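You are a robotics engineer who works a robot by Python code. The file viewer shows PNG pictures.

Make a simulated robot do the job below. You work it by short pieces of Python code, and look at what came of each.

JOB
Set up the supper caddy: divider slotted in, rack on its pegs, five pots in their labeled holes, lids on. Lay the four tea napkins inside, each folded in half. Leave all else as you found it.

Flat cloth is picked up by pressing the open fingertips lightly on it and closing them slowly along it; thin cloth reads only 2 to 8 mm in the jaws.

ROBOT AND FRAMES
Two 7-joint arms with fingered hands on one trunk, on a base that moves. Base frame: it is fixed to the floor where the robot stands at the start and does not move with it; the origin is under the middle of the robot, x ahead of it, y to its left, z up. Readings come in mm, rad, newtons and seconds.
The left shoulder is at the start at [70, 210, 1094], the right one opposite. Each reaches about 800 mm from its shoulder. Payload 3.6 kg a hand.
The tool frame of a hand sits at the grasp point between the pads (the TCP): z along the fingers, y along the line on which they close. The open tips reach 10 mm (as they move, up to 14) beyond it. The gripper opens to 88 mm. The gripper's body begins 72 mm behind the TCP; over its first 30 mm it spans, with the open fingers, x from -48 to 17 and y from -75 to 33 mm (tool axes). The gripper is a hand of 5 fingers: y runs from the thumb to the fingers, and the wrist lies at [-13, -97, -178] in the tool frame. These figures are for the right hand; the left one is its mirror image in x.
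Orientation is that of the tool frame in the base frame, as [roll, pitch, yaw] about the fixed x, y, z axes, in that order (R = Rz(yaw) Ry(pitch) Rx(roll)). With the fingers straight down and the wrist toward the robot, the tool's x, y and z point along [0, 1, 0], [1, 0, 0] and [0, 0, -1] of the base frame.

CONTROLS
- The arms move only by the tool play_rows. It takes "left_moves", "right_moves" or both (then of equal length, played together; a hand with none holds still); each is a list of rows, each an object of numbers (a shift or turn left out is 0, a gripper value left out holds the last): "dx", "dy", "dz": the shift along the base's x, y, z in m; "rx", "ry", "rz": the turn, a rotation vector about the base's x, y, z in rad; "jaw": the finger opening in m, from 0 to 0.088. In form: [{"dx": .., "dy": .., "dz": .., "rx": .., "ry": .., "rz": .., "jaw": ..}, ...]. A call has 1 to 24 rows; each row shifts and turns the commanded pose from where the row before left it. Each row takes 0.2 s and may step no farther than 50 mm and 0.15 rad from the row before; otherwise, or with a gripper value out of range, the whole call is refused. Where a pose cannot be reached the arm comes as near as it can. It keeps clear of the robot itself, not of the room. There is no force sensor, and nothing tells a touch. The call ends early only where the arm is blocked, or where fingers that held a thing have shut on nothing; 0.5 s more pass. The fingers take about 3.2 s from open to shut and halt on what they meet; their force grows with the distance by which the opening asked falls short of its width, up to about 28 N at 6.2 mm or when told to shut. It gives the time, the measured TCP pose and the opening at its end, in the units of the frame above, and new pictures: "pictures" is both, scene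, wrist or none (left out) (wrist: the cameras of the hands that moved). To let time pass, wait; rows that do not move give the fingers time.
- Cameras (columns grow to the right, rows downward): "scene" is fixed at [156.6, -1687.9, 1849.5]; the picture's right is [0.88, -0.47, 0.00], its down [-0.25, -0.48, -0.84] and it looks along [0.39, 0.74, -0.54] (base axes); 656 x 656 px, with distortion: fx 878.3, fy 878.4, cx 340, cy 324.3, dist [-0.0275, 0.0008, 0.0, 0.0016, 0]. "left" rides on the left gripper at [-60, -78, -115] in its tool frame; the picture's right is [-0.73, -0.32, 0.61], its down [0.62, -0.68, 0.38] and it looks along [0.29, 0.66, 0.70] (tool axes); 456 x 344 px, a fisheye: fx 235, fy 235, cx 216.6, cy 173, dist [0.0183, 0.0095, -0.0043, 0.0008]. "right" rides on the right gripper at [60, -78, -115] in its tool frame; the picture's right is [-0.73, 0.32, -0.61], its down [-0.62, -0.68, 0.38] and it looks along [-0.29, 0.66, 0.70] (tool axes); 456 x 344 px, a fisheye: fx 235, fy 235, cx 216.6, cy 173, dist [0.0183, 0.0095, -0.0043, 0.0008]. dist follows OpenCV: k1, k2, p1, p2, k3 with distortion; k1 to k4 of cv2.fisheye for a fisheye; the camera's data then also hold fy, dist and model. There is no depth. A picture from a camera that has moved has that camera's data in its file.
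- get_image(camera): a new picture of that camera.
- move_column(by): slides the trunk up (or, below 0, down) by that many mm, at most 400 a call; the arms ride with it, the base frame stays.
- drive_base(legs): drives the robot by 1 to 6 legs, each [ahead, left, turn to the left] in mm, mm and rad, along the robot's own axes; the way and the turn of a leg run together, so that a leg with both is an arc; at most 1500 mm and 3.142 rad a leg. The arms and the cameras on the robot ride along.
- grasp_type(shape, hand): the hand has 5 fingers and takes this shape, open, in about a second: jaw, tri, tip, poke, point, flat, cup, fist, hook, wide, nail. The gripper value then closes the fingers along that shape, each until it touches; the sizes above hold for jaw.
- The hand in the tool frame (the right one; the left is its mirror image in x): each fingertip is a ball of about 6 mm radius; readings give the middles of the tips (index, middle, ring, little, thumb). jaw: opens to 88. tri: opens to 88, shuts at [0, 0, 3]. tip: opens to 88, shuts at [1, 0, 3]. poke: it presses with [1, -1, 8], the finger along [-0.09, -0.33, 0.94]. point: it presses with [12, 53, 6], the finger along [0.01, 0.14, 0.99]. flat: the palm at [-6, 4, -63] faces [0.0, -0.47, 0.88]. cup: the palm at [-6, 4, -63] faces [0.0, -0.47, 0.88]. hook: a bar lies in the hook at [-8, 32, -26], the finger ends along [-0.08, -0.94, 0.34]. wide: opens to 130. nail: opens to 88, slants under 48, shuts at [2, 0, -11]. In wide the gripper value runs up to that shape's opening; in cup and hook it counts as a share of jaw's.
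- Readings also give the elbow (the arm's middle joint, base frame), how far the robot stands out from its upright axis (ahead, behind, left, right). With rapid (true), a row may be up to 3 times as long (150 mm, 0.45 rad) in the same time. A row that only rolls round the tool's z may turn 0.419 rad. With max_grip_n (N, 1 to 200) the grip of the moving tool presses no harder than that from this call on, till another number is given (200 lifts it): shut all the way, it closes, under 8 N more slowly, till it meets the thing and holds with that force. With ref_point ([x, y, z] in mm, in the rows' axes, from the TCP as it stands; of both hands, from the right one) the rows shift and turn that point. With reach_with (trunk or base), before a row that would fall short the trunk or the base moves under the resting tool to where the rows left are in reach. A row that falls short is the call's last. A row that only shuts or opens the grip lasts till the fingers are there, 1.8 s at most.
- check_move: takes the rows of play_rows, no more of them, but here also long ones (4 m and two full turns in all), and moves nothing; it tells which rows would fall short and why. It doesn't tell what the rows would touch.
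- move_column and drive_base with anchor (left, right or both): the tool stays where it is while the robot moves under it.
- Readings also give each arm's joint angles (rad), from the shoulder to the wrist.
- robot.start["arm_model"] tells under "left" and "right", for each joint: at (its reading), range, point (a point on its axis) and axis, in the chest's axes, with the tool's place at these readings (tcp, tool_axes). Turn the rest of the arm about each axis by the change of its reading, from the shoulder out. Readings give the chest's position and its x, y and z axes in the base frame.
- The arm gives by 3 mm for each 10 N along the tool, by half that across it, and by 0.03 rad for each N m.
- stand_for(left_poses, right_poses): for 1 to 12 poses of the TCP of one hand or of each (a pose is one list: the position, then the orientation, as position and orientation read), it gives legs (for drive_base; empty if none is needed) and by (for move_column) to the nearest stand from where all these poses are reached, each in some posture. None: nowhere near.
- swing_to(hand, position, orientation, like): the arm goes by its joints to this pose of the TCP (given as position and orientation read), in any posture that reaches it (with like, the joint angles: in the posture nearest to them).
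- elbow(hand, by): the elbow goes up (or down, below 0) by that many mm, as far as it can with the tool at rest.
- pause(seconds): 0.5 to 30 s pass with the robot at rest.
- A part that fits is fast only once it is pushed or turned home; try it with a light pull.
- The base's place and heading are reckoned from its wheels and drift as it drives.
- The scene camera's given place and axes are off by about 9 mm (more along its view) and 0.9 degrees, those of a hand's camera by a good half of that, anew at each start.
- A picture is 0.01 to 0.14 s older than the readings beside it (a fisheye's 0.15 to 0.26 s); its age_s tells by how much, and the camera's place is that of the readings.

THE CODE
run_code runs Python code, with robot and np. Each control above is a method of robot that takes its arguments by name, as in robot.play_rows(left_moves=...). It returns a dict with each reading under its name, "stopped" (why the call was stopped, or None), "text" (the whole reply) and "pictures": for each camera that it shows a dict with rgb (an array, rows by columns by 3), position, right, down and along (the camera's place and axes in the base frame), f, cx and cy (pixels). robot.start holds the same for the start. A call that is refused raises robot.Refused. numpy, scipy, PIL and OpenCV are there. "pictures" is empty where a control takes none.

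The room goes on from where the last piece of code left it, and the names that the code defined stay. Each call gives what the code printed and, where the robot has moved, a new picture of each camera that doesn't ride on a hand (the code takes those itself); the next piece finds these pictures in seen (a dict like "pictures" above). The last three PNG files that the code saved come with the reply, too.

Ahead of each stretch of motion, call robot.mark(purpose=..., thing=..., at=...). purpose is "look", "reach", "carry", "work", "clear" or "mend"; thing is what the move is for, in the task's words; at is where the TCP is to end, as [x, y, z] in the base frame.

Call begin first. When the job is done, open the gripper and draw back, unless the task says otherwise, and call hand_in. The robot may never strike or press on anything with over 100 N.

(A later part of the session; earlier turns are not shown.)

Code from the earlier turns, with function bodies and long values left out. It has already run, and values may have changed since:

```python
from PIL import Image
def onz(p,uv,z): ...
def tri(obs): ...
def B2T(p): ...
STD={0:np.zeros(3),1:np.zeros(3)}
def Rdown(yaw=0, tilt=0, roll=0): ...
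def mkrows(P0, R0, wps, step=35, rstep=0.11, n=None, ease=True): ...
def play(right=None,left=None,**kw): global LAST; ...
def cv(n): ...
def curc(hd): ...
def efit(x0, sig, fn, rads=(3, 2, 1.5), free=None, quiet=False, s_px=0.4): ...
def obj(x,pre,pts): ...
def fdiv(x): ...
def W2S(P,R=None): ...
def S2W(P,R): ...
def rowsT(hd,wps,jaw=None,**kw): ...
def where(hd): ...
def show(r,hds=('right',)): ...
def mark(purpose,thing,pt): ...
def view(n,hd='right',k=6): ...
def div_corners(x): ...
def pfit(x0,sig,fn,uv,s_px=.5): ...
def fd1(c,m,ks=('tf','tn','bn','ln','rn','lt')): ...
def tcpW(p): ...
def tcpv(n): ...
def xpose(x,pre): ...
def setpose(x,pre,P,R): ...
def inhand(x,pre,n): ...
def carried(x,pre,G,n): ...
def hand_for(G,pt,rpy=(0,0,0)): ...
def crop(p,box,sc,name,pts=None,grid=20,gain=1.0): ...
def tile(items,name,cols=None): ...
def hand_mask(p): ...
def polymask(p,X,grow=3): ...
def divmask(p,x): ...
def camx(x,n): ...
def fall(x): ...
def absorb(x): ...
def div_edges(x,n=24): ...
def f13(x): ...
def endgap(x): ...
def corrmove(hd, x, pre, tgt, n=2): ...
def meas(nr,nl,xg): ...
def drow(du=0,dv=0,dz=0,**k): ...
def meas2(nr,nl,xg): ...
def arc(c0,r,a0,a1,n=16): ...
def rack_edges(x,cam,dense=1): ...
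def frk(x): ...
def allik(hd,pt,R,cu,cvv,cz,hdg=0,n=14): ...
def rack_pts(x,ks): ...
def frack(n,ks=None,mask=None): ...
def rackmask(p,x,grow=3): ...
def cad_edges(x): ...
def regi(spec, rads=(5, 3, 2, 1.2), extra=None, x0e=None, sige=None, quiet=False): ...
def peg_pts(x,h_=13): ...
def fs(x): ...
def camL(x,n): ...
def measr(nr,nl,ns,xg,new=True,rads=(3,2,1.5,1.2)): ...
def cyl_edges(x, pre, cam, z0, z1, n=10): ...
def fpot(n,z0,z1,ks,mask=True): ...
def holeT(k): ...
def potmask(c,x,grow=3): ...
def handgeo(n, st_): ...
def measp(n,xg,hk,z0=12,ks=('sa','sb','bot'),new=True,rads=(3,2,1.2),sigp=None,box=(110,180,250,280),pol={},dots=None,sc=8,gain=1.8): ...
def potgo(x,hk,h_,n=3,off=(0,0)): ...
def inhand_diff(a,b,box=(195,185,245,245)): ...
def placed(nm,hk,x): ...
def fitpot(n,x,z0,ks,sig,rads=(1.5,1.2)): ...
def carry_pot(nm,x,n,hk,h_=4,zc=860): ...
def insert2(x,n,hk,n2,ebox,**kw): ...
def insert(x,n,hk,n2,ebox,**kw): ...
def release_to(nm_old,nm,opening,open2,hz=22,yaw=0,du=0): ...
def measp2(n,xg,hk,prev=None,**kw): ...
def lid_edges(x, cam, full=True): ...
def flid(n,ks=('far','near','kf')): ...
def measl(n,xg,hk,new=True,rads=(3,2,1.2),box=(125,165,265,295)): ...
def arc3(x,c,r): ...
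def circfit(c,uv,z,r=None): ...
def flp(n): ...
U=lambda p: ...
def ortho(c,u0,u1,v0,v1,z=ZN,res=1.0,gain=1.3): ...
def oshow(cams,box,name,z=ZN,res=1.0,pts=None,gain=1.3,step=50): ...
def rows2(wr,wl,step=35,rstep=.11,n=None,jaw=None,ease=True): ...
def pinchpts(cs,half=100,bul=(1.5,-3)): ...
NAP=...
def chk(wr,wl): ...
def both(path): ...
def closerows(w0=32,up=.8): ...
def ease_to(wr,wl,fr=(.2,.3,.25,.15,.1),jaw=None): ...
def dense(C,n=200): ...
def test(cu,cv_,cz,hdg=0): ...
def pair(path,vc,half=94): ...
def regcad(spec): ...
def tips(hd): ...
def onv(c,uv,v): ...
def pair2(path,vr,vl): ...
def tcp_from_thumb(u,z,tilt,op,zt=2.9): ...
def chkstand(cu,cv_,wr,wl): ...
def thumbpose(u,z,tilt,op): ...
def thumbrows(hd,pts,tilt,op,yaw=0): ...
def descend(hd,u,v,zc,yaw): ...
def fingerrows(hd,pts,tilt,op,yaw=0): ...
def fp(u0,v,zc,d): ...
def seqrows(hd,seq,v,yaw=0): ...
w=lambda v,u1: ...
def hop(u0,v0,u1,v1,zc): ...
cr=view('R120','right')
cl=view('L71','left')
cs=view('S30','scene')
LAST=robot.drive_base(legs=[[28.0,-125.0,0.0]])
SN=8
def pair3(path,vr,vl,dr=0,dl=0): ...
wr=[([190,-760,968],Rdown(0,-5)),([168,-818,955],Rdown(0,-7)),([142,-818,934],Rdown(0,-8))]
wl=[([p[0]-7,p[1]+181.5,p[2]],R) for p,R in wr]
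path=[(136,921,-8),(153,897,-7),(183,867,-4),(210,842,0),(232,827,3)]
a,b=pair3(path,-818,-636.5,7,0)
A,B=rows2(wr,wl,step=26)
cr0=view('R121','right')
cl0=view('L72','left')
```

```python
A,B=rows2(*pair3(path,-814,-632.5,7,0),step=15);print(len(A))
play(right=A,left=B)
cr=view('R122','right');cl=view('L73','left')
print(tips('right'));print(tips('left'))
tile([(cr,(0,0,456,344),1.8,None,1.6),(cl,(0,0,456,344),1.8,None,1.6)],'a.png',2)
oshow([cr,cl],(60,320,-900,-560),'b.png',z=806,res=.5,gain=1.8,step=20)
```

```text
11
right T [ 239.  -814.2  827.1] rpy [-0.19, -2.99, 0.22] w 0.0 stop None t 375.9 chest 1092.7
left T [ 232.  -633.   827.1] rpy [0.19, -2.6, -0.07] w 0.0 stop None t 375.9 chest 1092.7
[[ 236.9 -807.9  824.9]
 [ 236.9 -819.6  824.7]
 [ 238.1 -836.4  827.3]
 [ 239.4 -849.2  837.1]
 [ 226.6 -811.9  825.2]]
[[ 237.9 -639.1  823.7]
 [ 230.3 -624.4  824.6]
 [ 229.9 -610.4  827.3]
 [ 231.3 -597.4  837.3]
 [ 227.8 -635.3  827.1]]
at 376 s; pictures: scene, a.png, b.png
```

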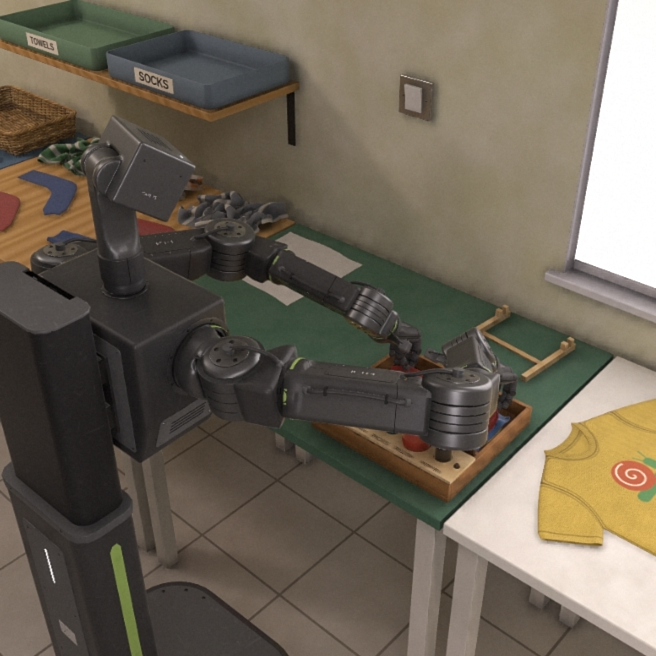

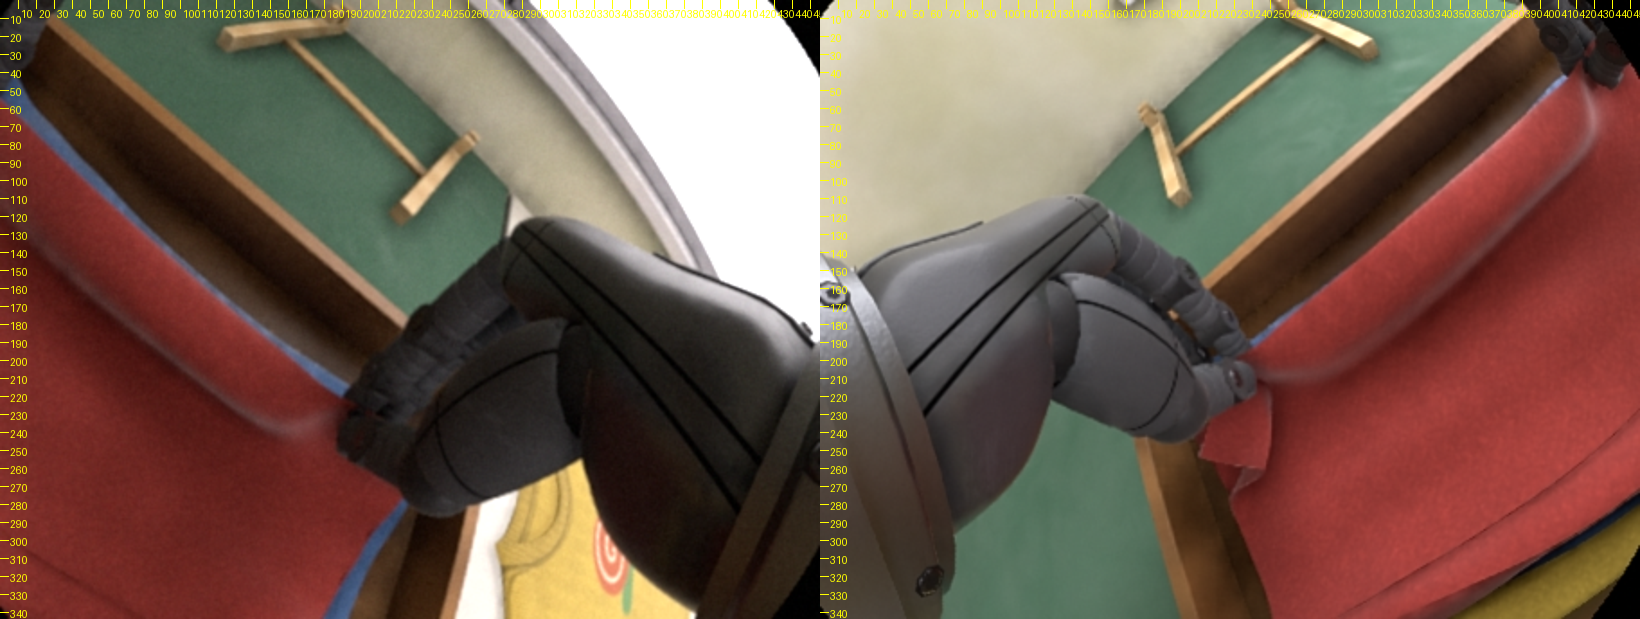

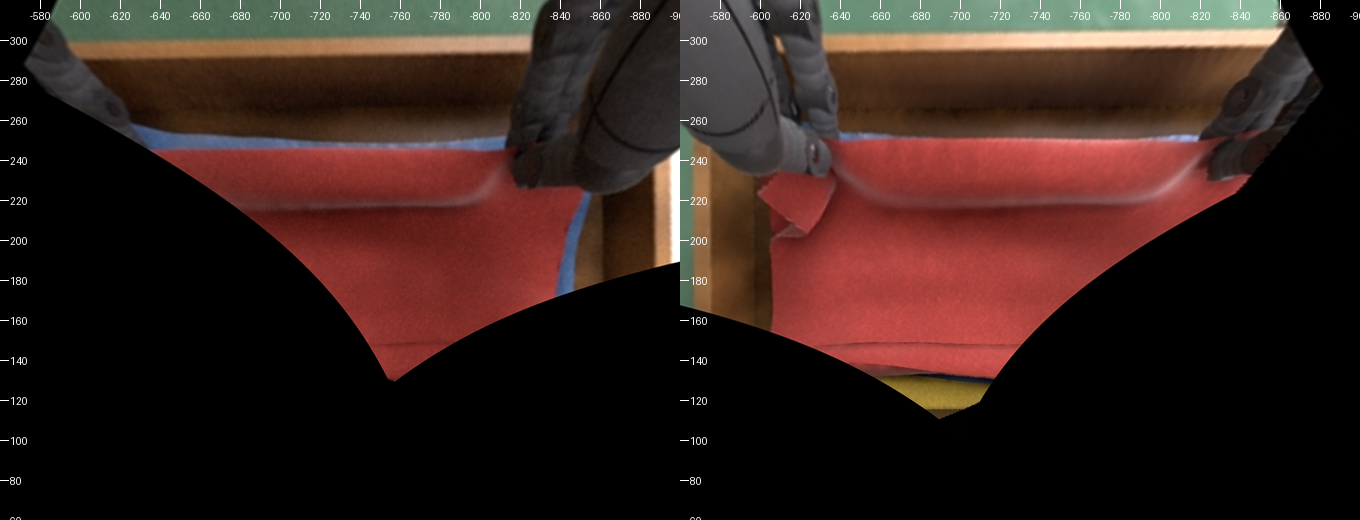

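```python
tile([(cl,(250,230,456,344),7,None,1.9)],'a.png',1)
cs=view('S31','scene')
tile([(cr,(0,250,220,344),6,None,2.6)],'b.png',1)
```

```text
at 376 s; pictures: a.png, b.png
```

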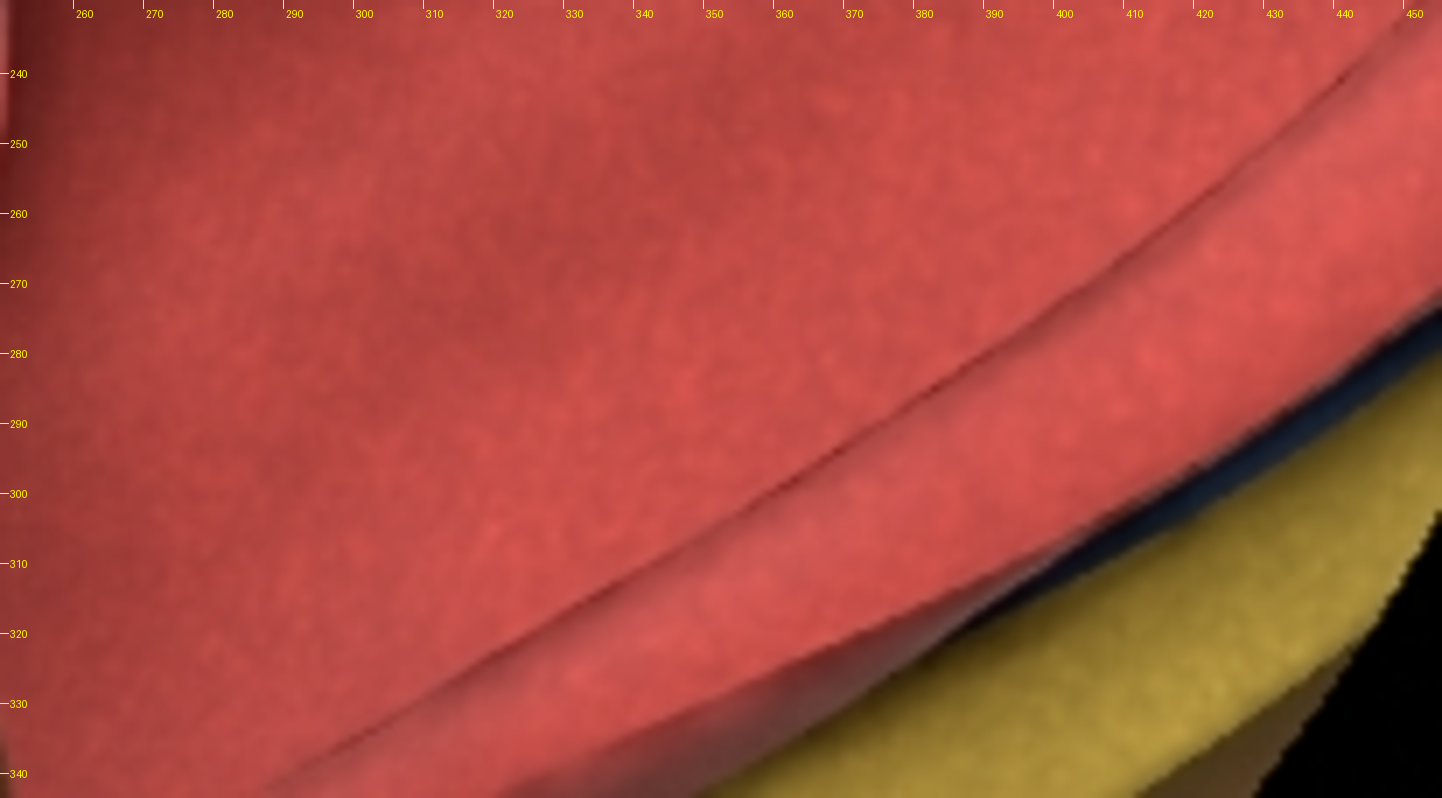

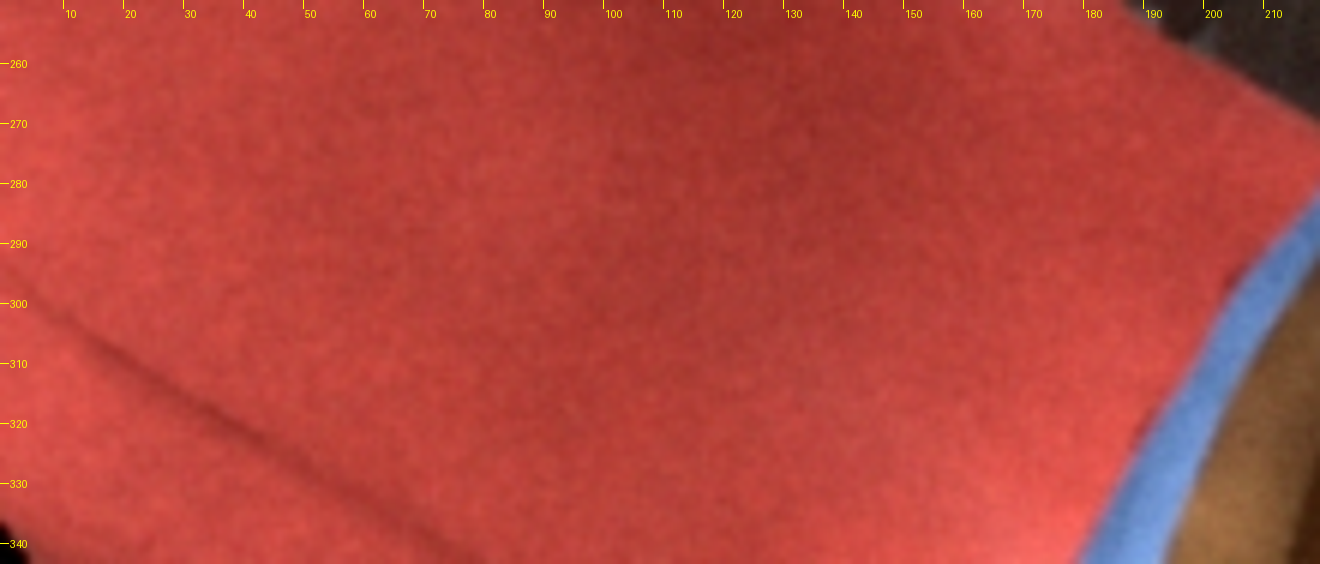

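```python
A,B=ease_to(([256,-816,828],Rdown(0,5)),([249,-634.5,828],Rdown(0,5)),fr=(.2,.35,.3,.15))
play(right=A,left=B)
cr=view('R123','right');cl=view('L74','left')
tile([(cr,(0,0,456,344),1.8,None,1.6),(cl,(0,0,456,344),1.8,None,1.6)],'a.png',2)
oshow([cr,cl],(60,320,-900,-560),'b.png',z=806,res=.5,gain=1.8,step=20)
```

```text
right T [ 256.  -816.4  828.2] rpy [0.25, -4.89, -0.25] w 0.0 stop None t 377.3 chest 1091.8
left T [ 249.6 -634.5  827.7] rpy [0.11, -5.24, -0.02] w 0.0 stop None t 377.3 chest 1091.8
at 377 s; pictures: scene, a.png, b.png
```

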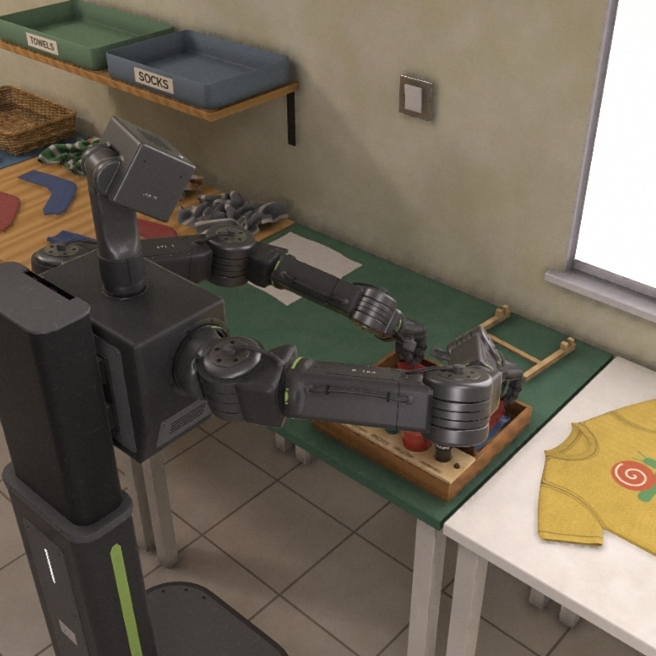

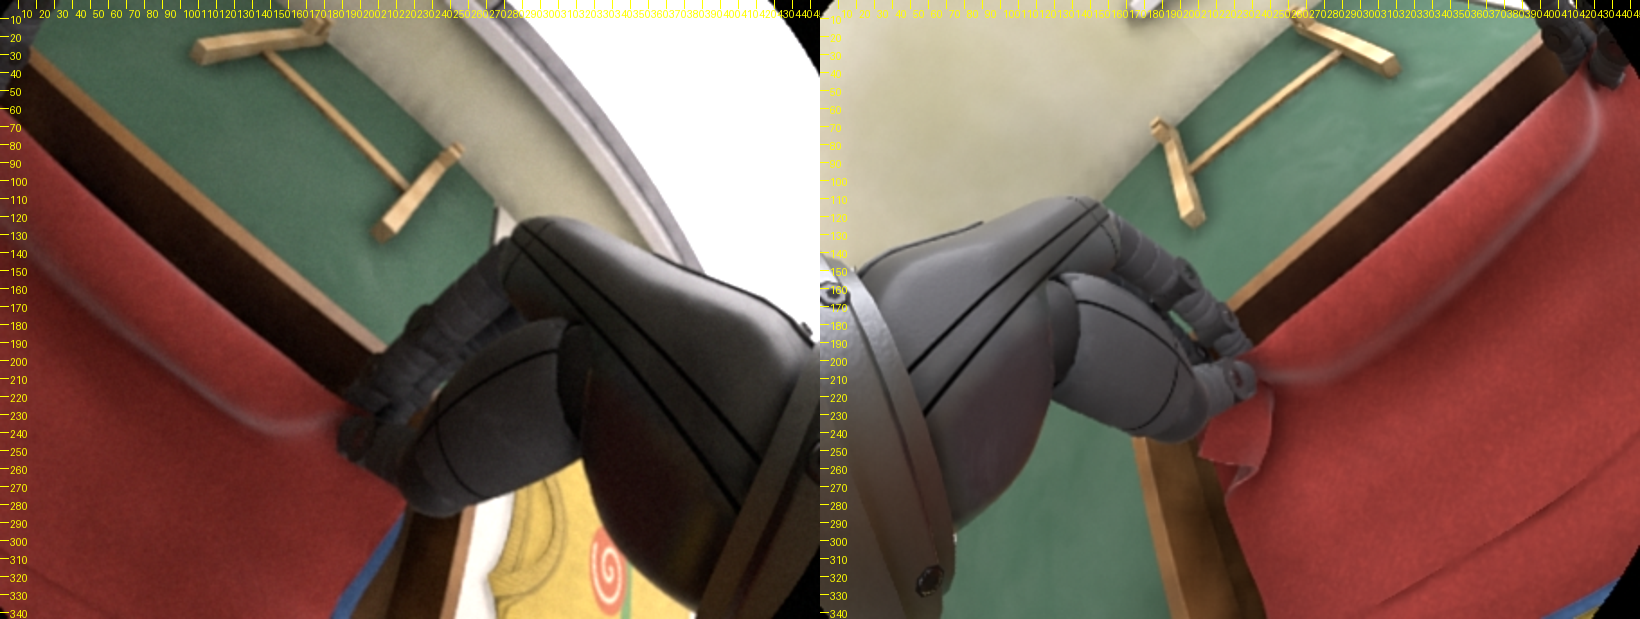

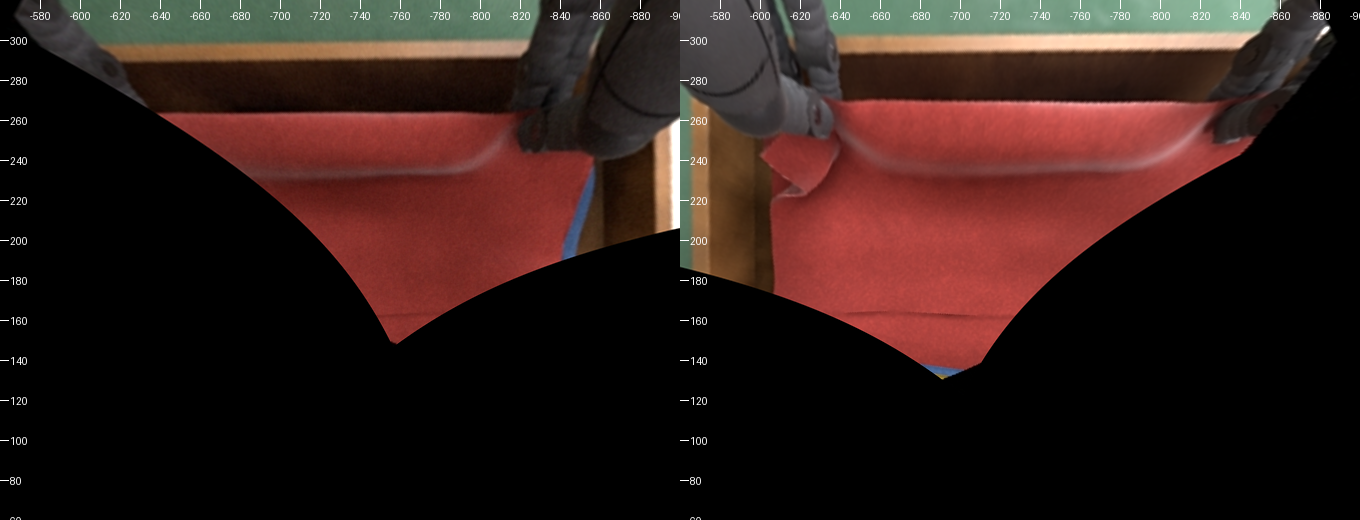

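```python
mark('clear','red tea napkin',[215,-816,935])
rows=[drow(du=-2,dz=1,jaw=.022),drow(du=-1.5),drow(du=-1),drow()]
play(right=rows,left=rows)
A,B=rows2(*pair3([(246,850,5),(212,938,2)],-816,-630,5,0),step=24);print(len(A))
A[2]['jaw']=B[2]['jaw']=0.062
play(right=A,left=B)
cr=view('R124','right');cl=view('L75','left');cs=view('S32','scene')
tile([(cr,(0,0,456,344),1.8,None,1.7),(cl,(0,0,456,344),1.8,None,1.6)],'a.png',2)
oshow([cr,cl],(60,320,-900,-560),'b.png',z=807,res=.4,gain=1.9,step=20)
```

```text
right T [ 251.5 -816.4  828.5] rpy [0.24, -4.9, -0.26] w 22.4 stop None t 378.4 chest 1091.8
left T [ 244.5 -634.3  828.7] rpy [0.1, -5.26, -0.03] w 24.0 stop None t 378.4 chest 1091.8
6
right T [ 216.6 -815.4  938.6] rpy [-0.21, -2.12, -0.01] w 60.8 stop None t 380.5 chest 1092.4
left T [ 211.6 -630.1  938.4] rpy [-0.06, -1.89, 0.08] w 58.9 stop None t 380.5 chest 1092.4
at 381 s; pictures: scene, a.png, b.png
```

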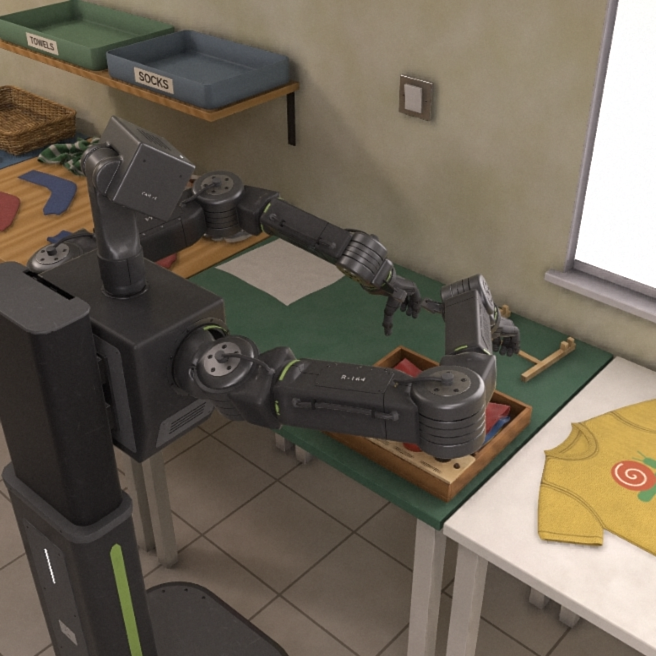

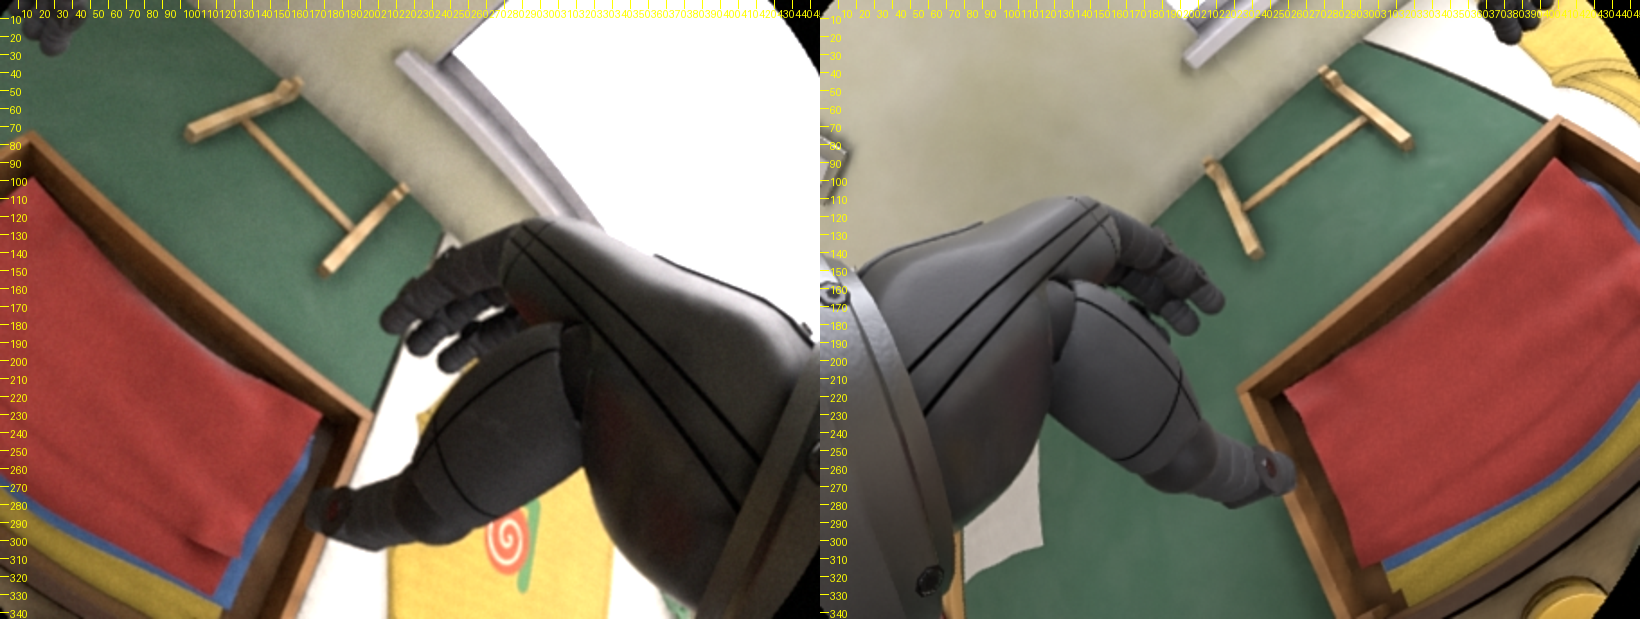

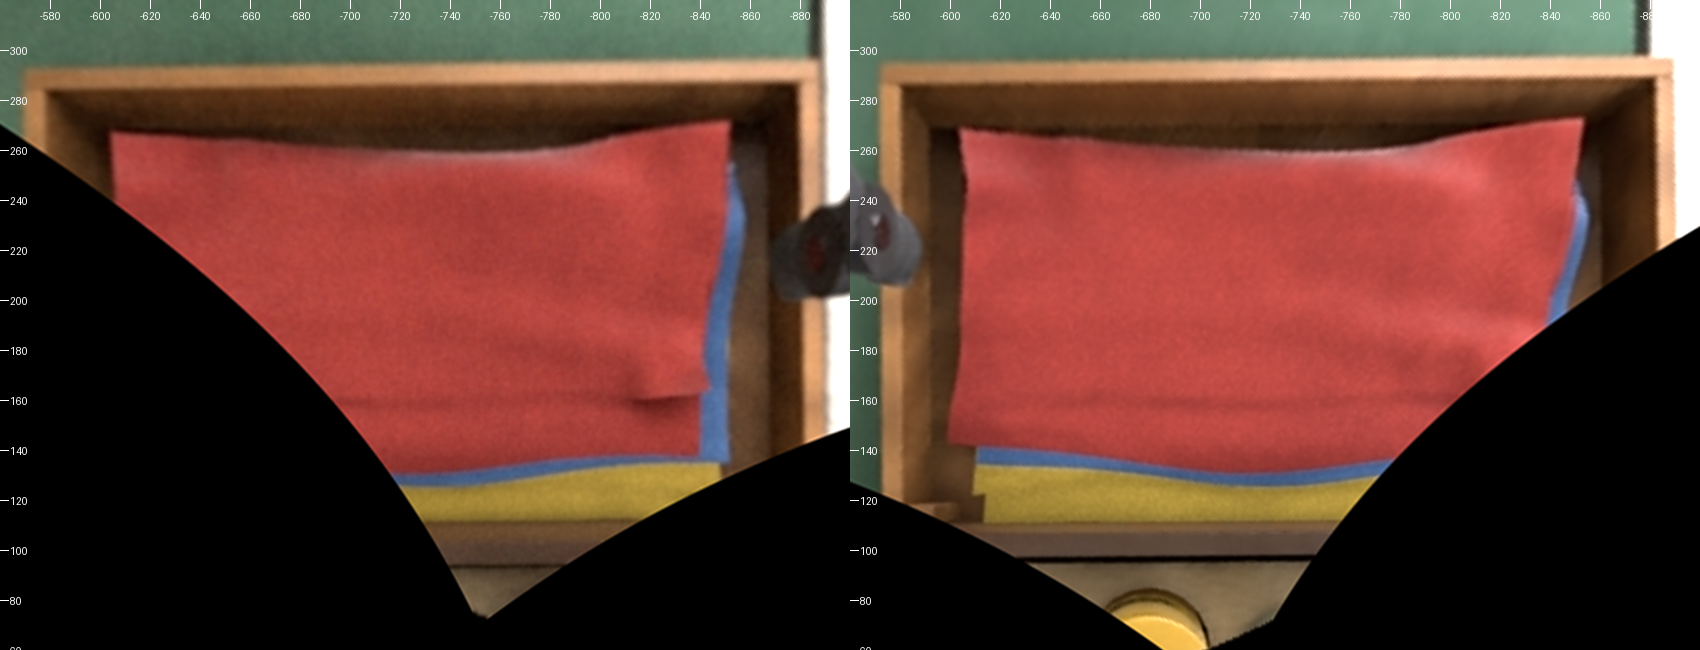

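```python
tile([(cv('L65'),(0,0,160,110),5,None,1.5),(cv('S32'),(170,20,330,160),5,None,1.3)],'a.png',2)
oshow([cv('S29'),cv('R120'),cv('L71'),cv('L75')],(260,590,-310,20),'b.png',z=780.5,res=.7,gain=1.1,step=50,pts=NAP['white'])
for cu,cv_ in [(-285,-250),(-285,-285)]:
    print(cu,cv_)
    chkstand(cu,cv_,[([400,-400,930],Rdown(0,1)),([415,-243,850],Rdown(-3,1)),([428,-243,788],Rdown(-3,1)),([380,-260,950],Rdown(-3,-3))],[([400,-210,930],Rdown(0,1)),([425,-55,850],Rdown(-3,1)),([438,-55,788],Rdown(-3,1)),([390,-72,950],Rdown(-3,-3))])
```

```text
-285 -250
every row is in reach
-285 -285
right hand would fall short: row 3 (row 3: the arm is stretched; short by 21.0 mm and 0.0 rad; another posture of the arm reaches the last pose; with reach_with the robot looks for a place from which the rows are in reach)
at 381 s; pictures: scene, a.png, b.png
```

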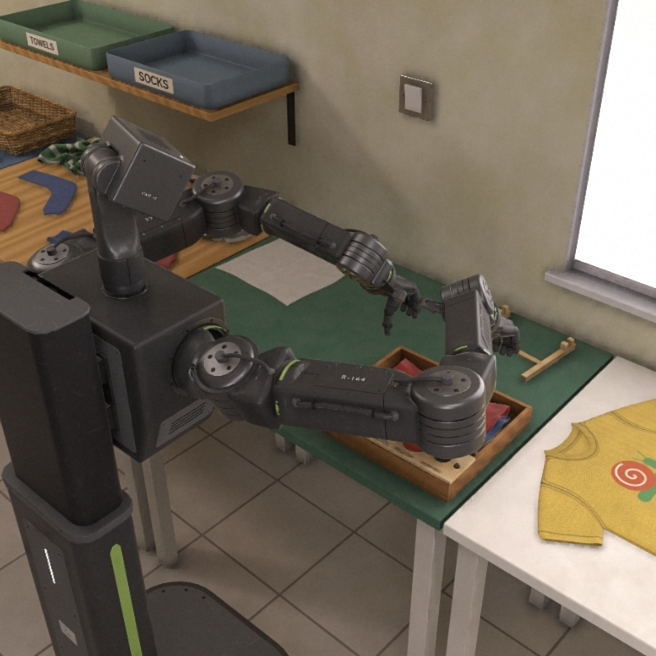

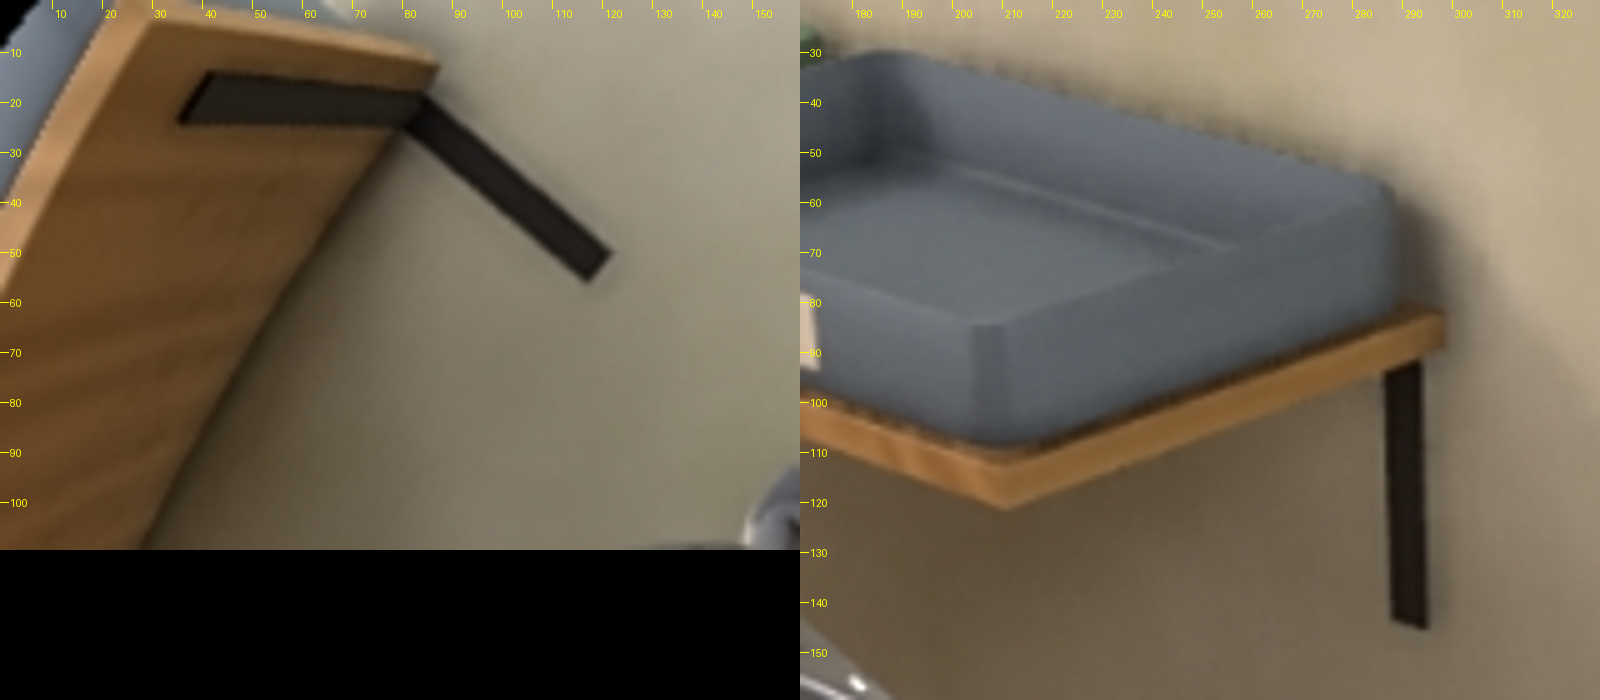

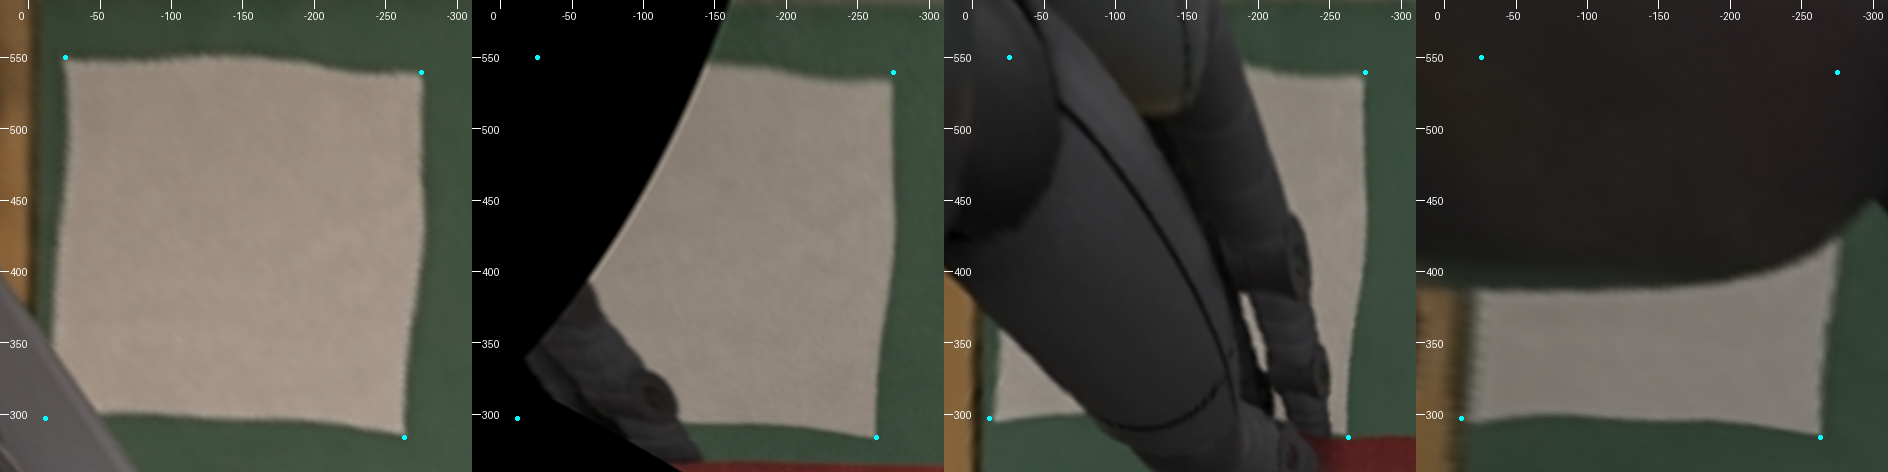

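```python
import inspect
print(where('right'), where('left'))
for a,b in [((210.5,121.5),(29.5,4.5)),((298.5,89),(87.5,13))]:
    r=tri([(cv('S32'),a),(cv('L65'),b)])
    print(r)
```

```text
(array([ 216.6, -815.4,  938.6]), array([-0.2, -2.1, -0. ])) (array([ 211.6, -630.1,  938.4]), array([-0.1, -1.9,  0.1]))
(array([ 768.2,  125. , 1128.1]), [0.2, 0.2])
(array([1035.9,  231.7, 1127.2]), [0.5, 0.5])
at 381 s; pictures: none, as the robot has not moved
```

```python
print(B2T(np.array([768.2,125.,1128.1])), B2T(np.array([1035.9,231.7,1127.2])))
c=view('S33','scene')
Image.fromarray(c['rgb']).resize((1312,1312),Image.LANCZOS).save('s33.png')
print(LAST['text'])
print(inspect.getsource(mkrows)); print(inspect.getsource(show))
print(STD[SN])
```

```text
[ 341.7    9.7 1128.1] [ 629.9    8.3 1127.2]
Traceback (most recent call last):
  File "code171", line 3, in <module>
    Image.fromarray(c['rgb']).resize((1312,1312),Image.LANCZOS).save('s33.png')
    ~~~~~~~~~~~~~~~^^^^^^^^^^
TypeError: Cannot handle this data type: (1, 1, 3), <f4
at 381 s; pictures: none, as the robot has not moved
```

```python
c=cv('S33')
Image.fromarray(np.clip(c['rgb'],0,255).astype('uint8')).resize((1312,1312),Image.LANCZOS).save('s33.png')
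print(LAST['text'])
print(STD[SN])
```

```text
t: 380.5
left_position: [886.2, -514.5, 938.2]
left_orientation: [3.108, 0.002, 1.958]
left_grip_width: 58.9
left_shape: jaw
left_fingertips: [[-4.8, 36.8, 3.6], [9.1, 37.1, 2.4], [23.9, 37.4, 0.6], [35.4, 38.2, -10.7], [-0.3, -36.8, 2.1]]
left_joint angles: [1.754, -0.145, -1.71, 1.36, 1.096, -1.415, 1.578]
left_elbow: [623.0, -297.0, 1143.0]
right_position: [961.8, -682.2, 938.5]
right_orientation: [3.105, 0.004, 1.956]
right_grip_width: 60.8
right_shape: jaw
right_fingertips: [[5.2, 37.1, 2.5], [-9.1, 36.1, 2.8], [-22.2, 36.9, 1.4], [-35.9, 37.0, -10.6], [-0.1, -38.1, 1.9]]
right_joint angles: [2.023, 1.307, -2.021, 1.944, -1.925, 0.983, -2.382]
right_elbow: [685.0, -960.0, 1127.0]
left joints allow a turn about the tool's z of: [2.094, -0.349]
right joints allow a turn about the tool's z of: [1.396, -0.349]
trunk travel left (down, up): [-629.0, 311.0]
robot x, y, heading: [336.8, -562.9, 0.386]
stands out: [590.0, 270.0, 270.0, 570.0]
chest position: [341.2, -563.0, 1092.4]
chest axes: [[0.9252, 0.3796, -0.0028], [-0.3796, 0.9252, 0.002], [0.0033, -0.0008, 1.0]]
[-0.2 -2.2 -0. ]
at 381 s; pictures: s33.png
```

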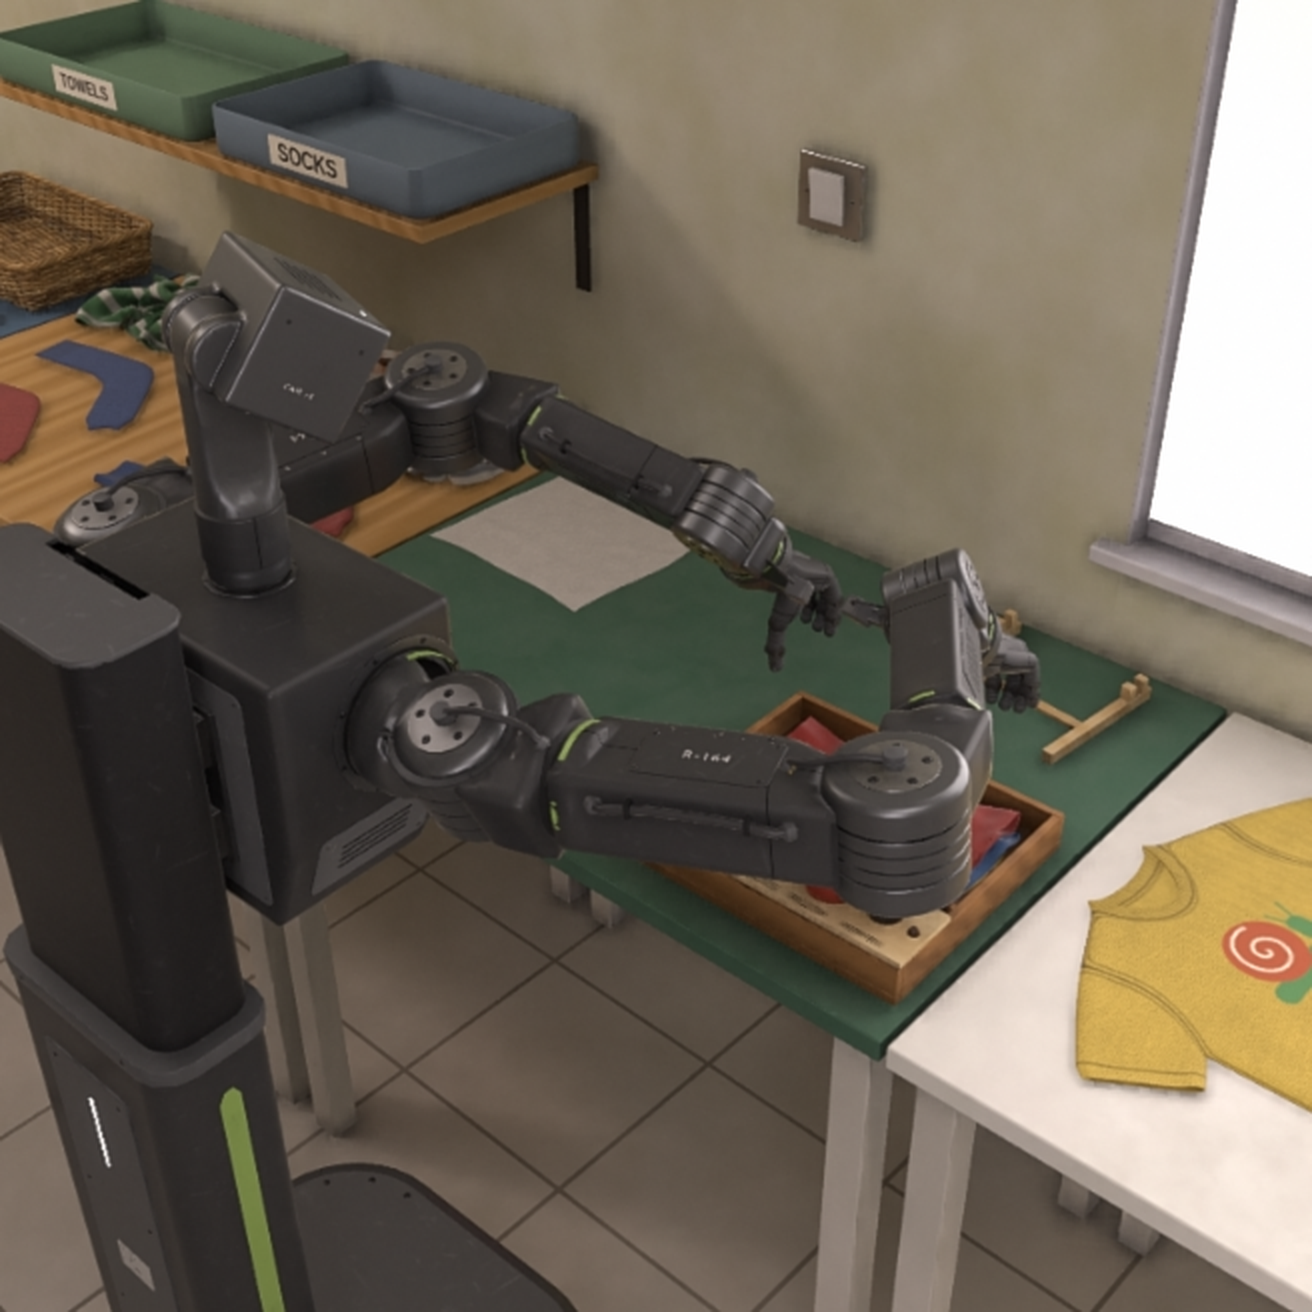

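```python
wr=[([340,-330,900],Rdown(-2,1)),([409,-241,850],Rdown(-3,.7)),([409,-241,788],Rdown(-3,.7))]
wl=[([345,-145,900],Rdown(-2,1)),([419,-60,850],Rdown(-3,.7)),([419,-60,788],Rdown(-3,.7))]
chkstand(-285,-250,wr,wl)
mark('reach','white tea napkin',[409,-241,788])
LAST=robot.drive_base(legs=[[27.6,218,0]]); STD[9]=STD[8].copy(); SN=9
print(LAST['stopped'], B2T(S2W(np.array(LAST['chest position']),np.eye(3))[0]), where('right'), where('left'))
chk(wr,wl)
```

```text
every row is in reach
None [-286.3 -257.3 1092.4] (array([ 244.4, -601.2,  937.8]), array([-0. , -2.1,  0.2])) (array([ 238.4, -415.4,  938. ]), array([ 0.1, -1.9,  0.3]))
every row is in reach
at 382 s; pictures: scene
```

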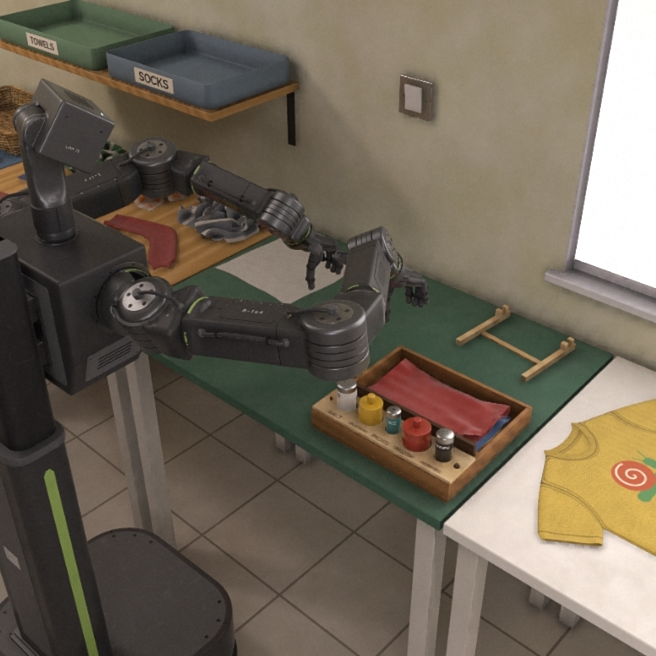

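```python
wr=[([350,-335,905],Rdown(-2,1)),([408,-242,850],Rdown(-3,.7))]
wl=[([355,-150,905],Rdown(-2,1)),([417.5,-60,850],Rdown(-3,.7))]
A,B=rows2(wr,wl,step=42,jaw=62)
play(right=A,left=B)
view('R125','right');view('L76','left');view('S34','scene')
oshow([cv('L76'),cv('R125'),cv('S34')],(240,600,-330,30),'o.png',z=781,res=.7,pts=[(294,-13),(284,-262),(536,-274),(546,-26)])
tile([(cv('L76'),(0,0,456,344),2),(cv('R125'),(0,0,456,344),2)],'t.png')
print(LAST['left_elbow'],B2T(S2W(np.array(LAST['left_elbow']),np.eye(3))[0]))
```

```text
right T [ 408.7 -239.2  850.6] rpy [-0.32, -0.83, -2.83] w 60.8 stop None t 386.0 chest 1094.3
left T [417.7 -58.  850.1] rpy [-0.23, -0.7, -2.99] w 58.9 stop None t 386.0 chest 1094.3
[476.0, 93.0, 1096.0] [  59.3   86.7 1096. ]
at 386 s; pictures: scene, o.png, t.png
```

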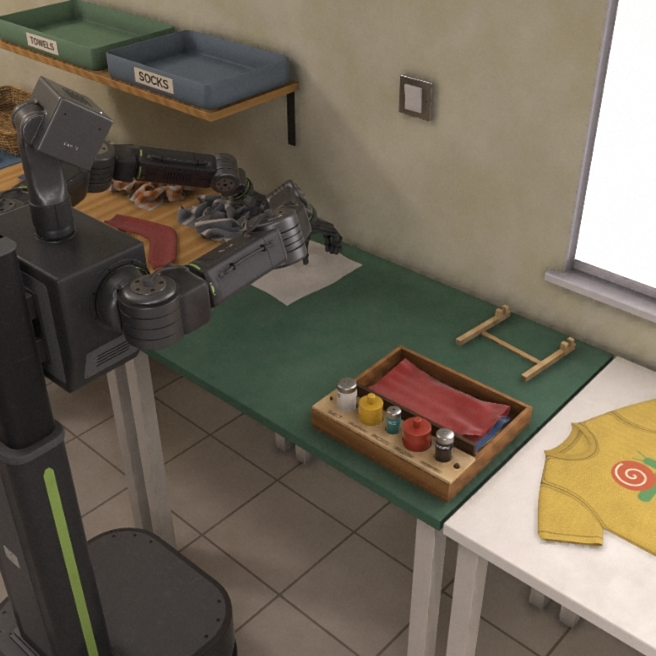

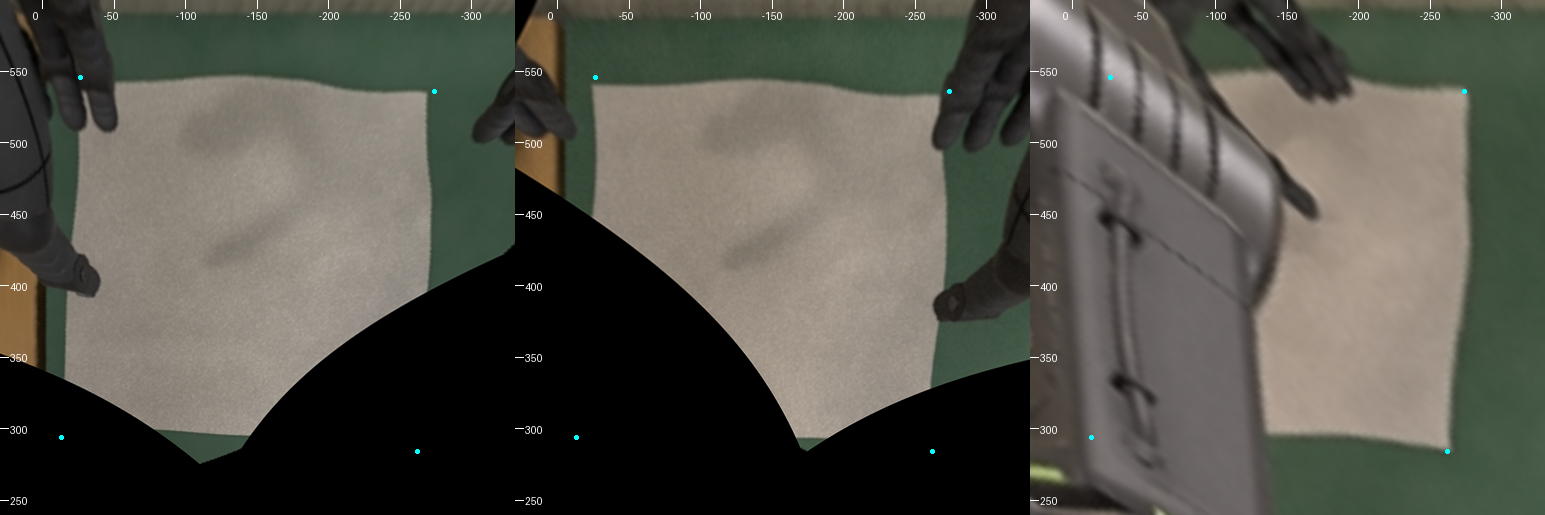

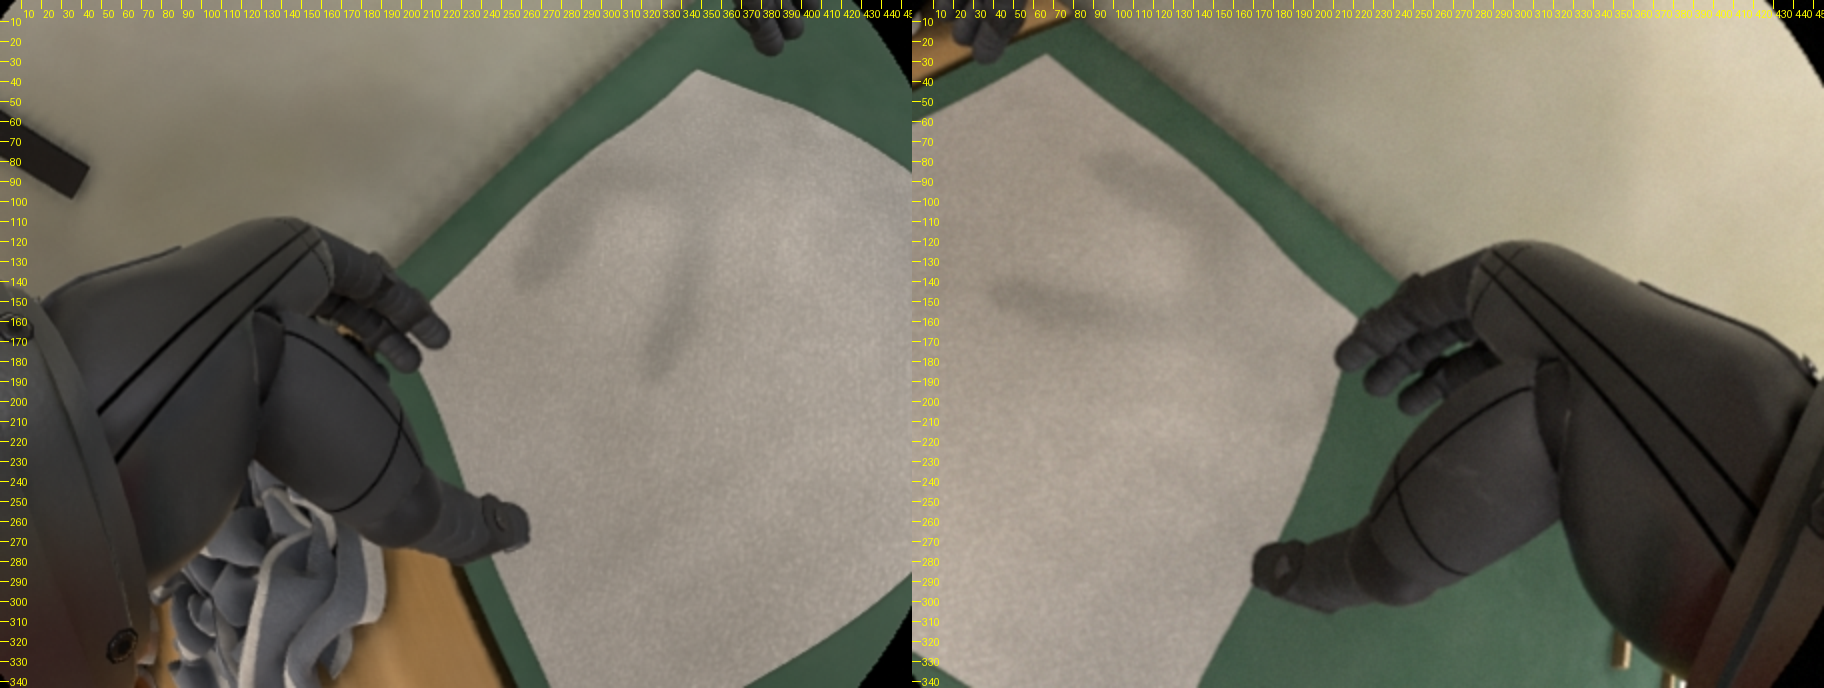

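```python
A,B=ease_to(([409.5,-238,788.2],Rdown(-3,.7)),([419.5,-57,788.4],Rdown(-3,.7)),fr=(.2,.3,.25,.15,.07,.03))
play(right=A,left=B)
print(tips('right'));print(tips('left'))
view('R126','right');view('L77','left')
oshow([cv('L77'),cv('R126')],(240,600,-330,30),'o.png',z=781,res=.6,pts=list(tips('right')[:,:2])+list(tips('left')[:,:2]))
tile([(cv('L77'),(0,0,456,344),2),(cv('R126'),(0,0,456,344),2)],'t.png')
```

```text
right T [ 409.2 -238.4  788.9] rpy [-0.01, -0.31, -2.87] w 60.8 stop None t 387.7 chest 1092.4
left T [419.1 -57.1 789.8] rpy [-0.26, -0.71, -2.97] w 58.9 stop None t 387.7 chest 1092.4
[[ 447.2 -234.   786.5]
 [ 445.5 -248.2  786.2]
 [ 445.6 -261.3  787.6]
 [ 445.  -275.   799.6]
 [ 371.8 -235.6  786.7]]
[[454.5 -64.1 786.5]
 [455.4 -50.3 787.6]
 [456.5 -35.5 789.4]
 [457.7 -24.  800.6]
 [381.2 -55.9 787. ]]
at 388 s; pictures: scene, o.png, t.png
```

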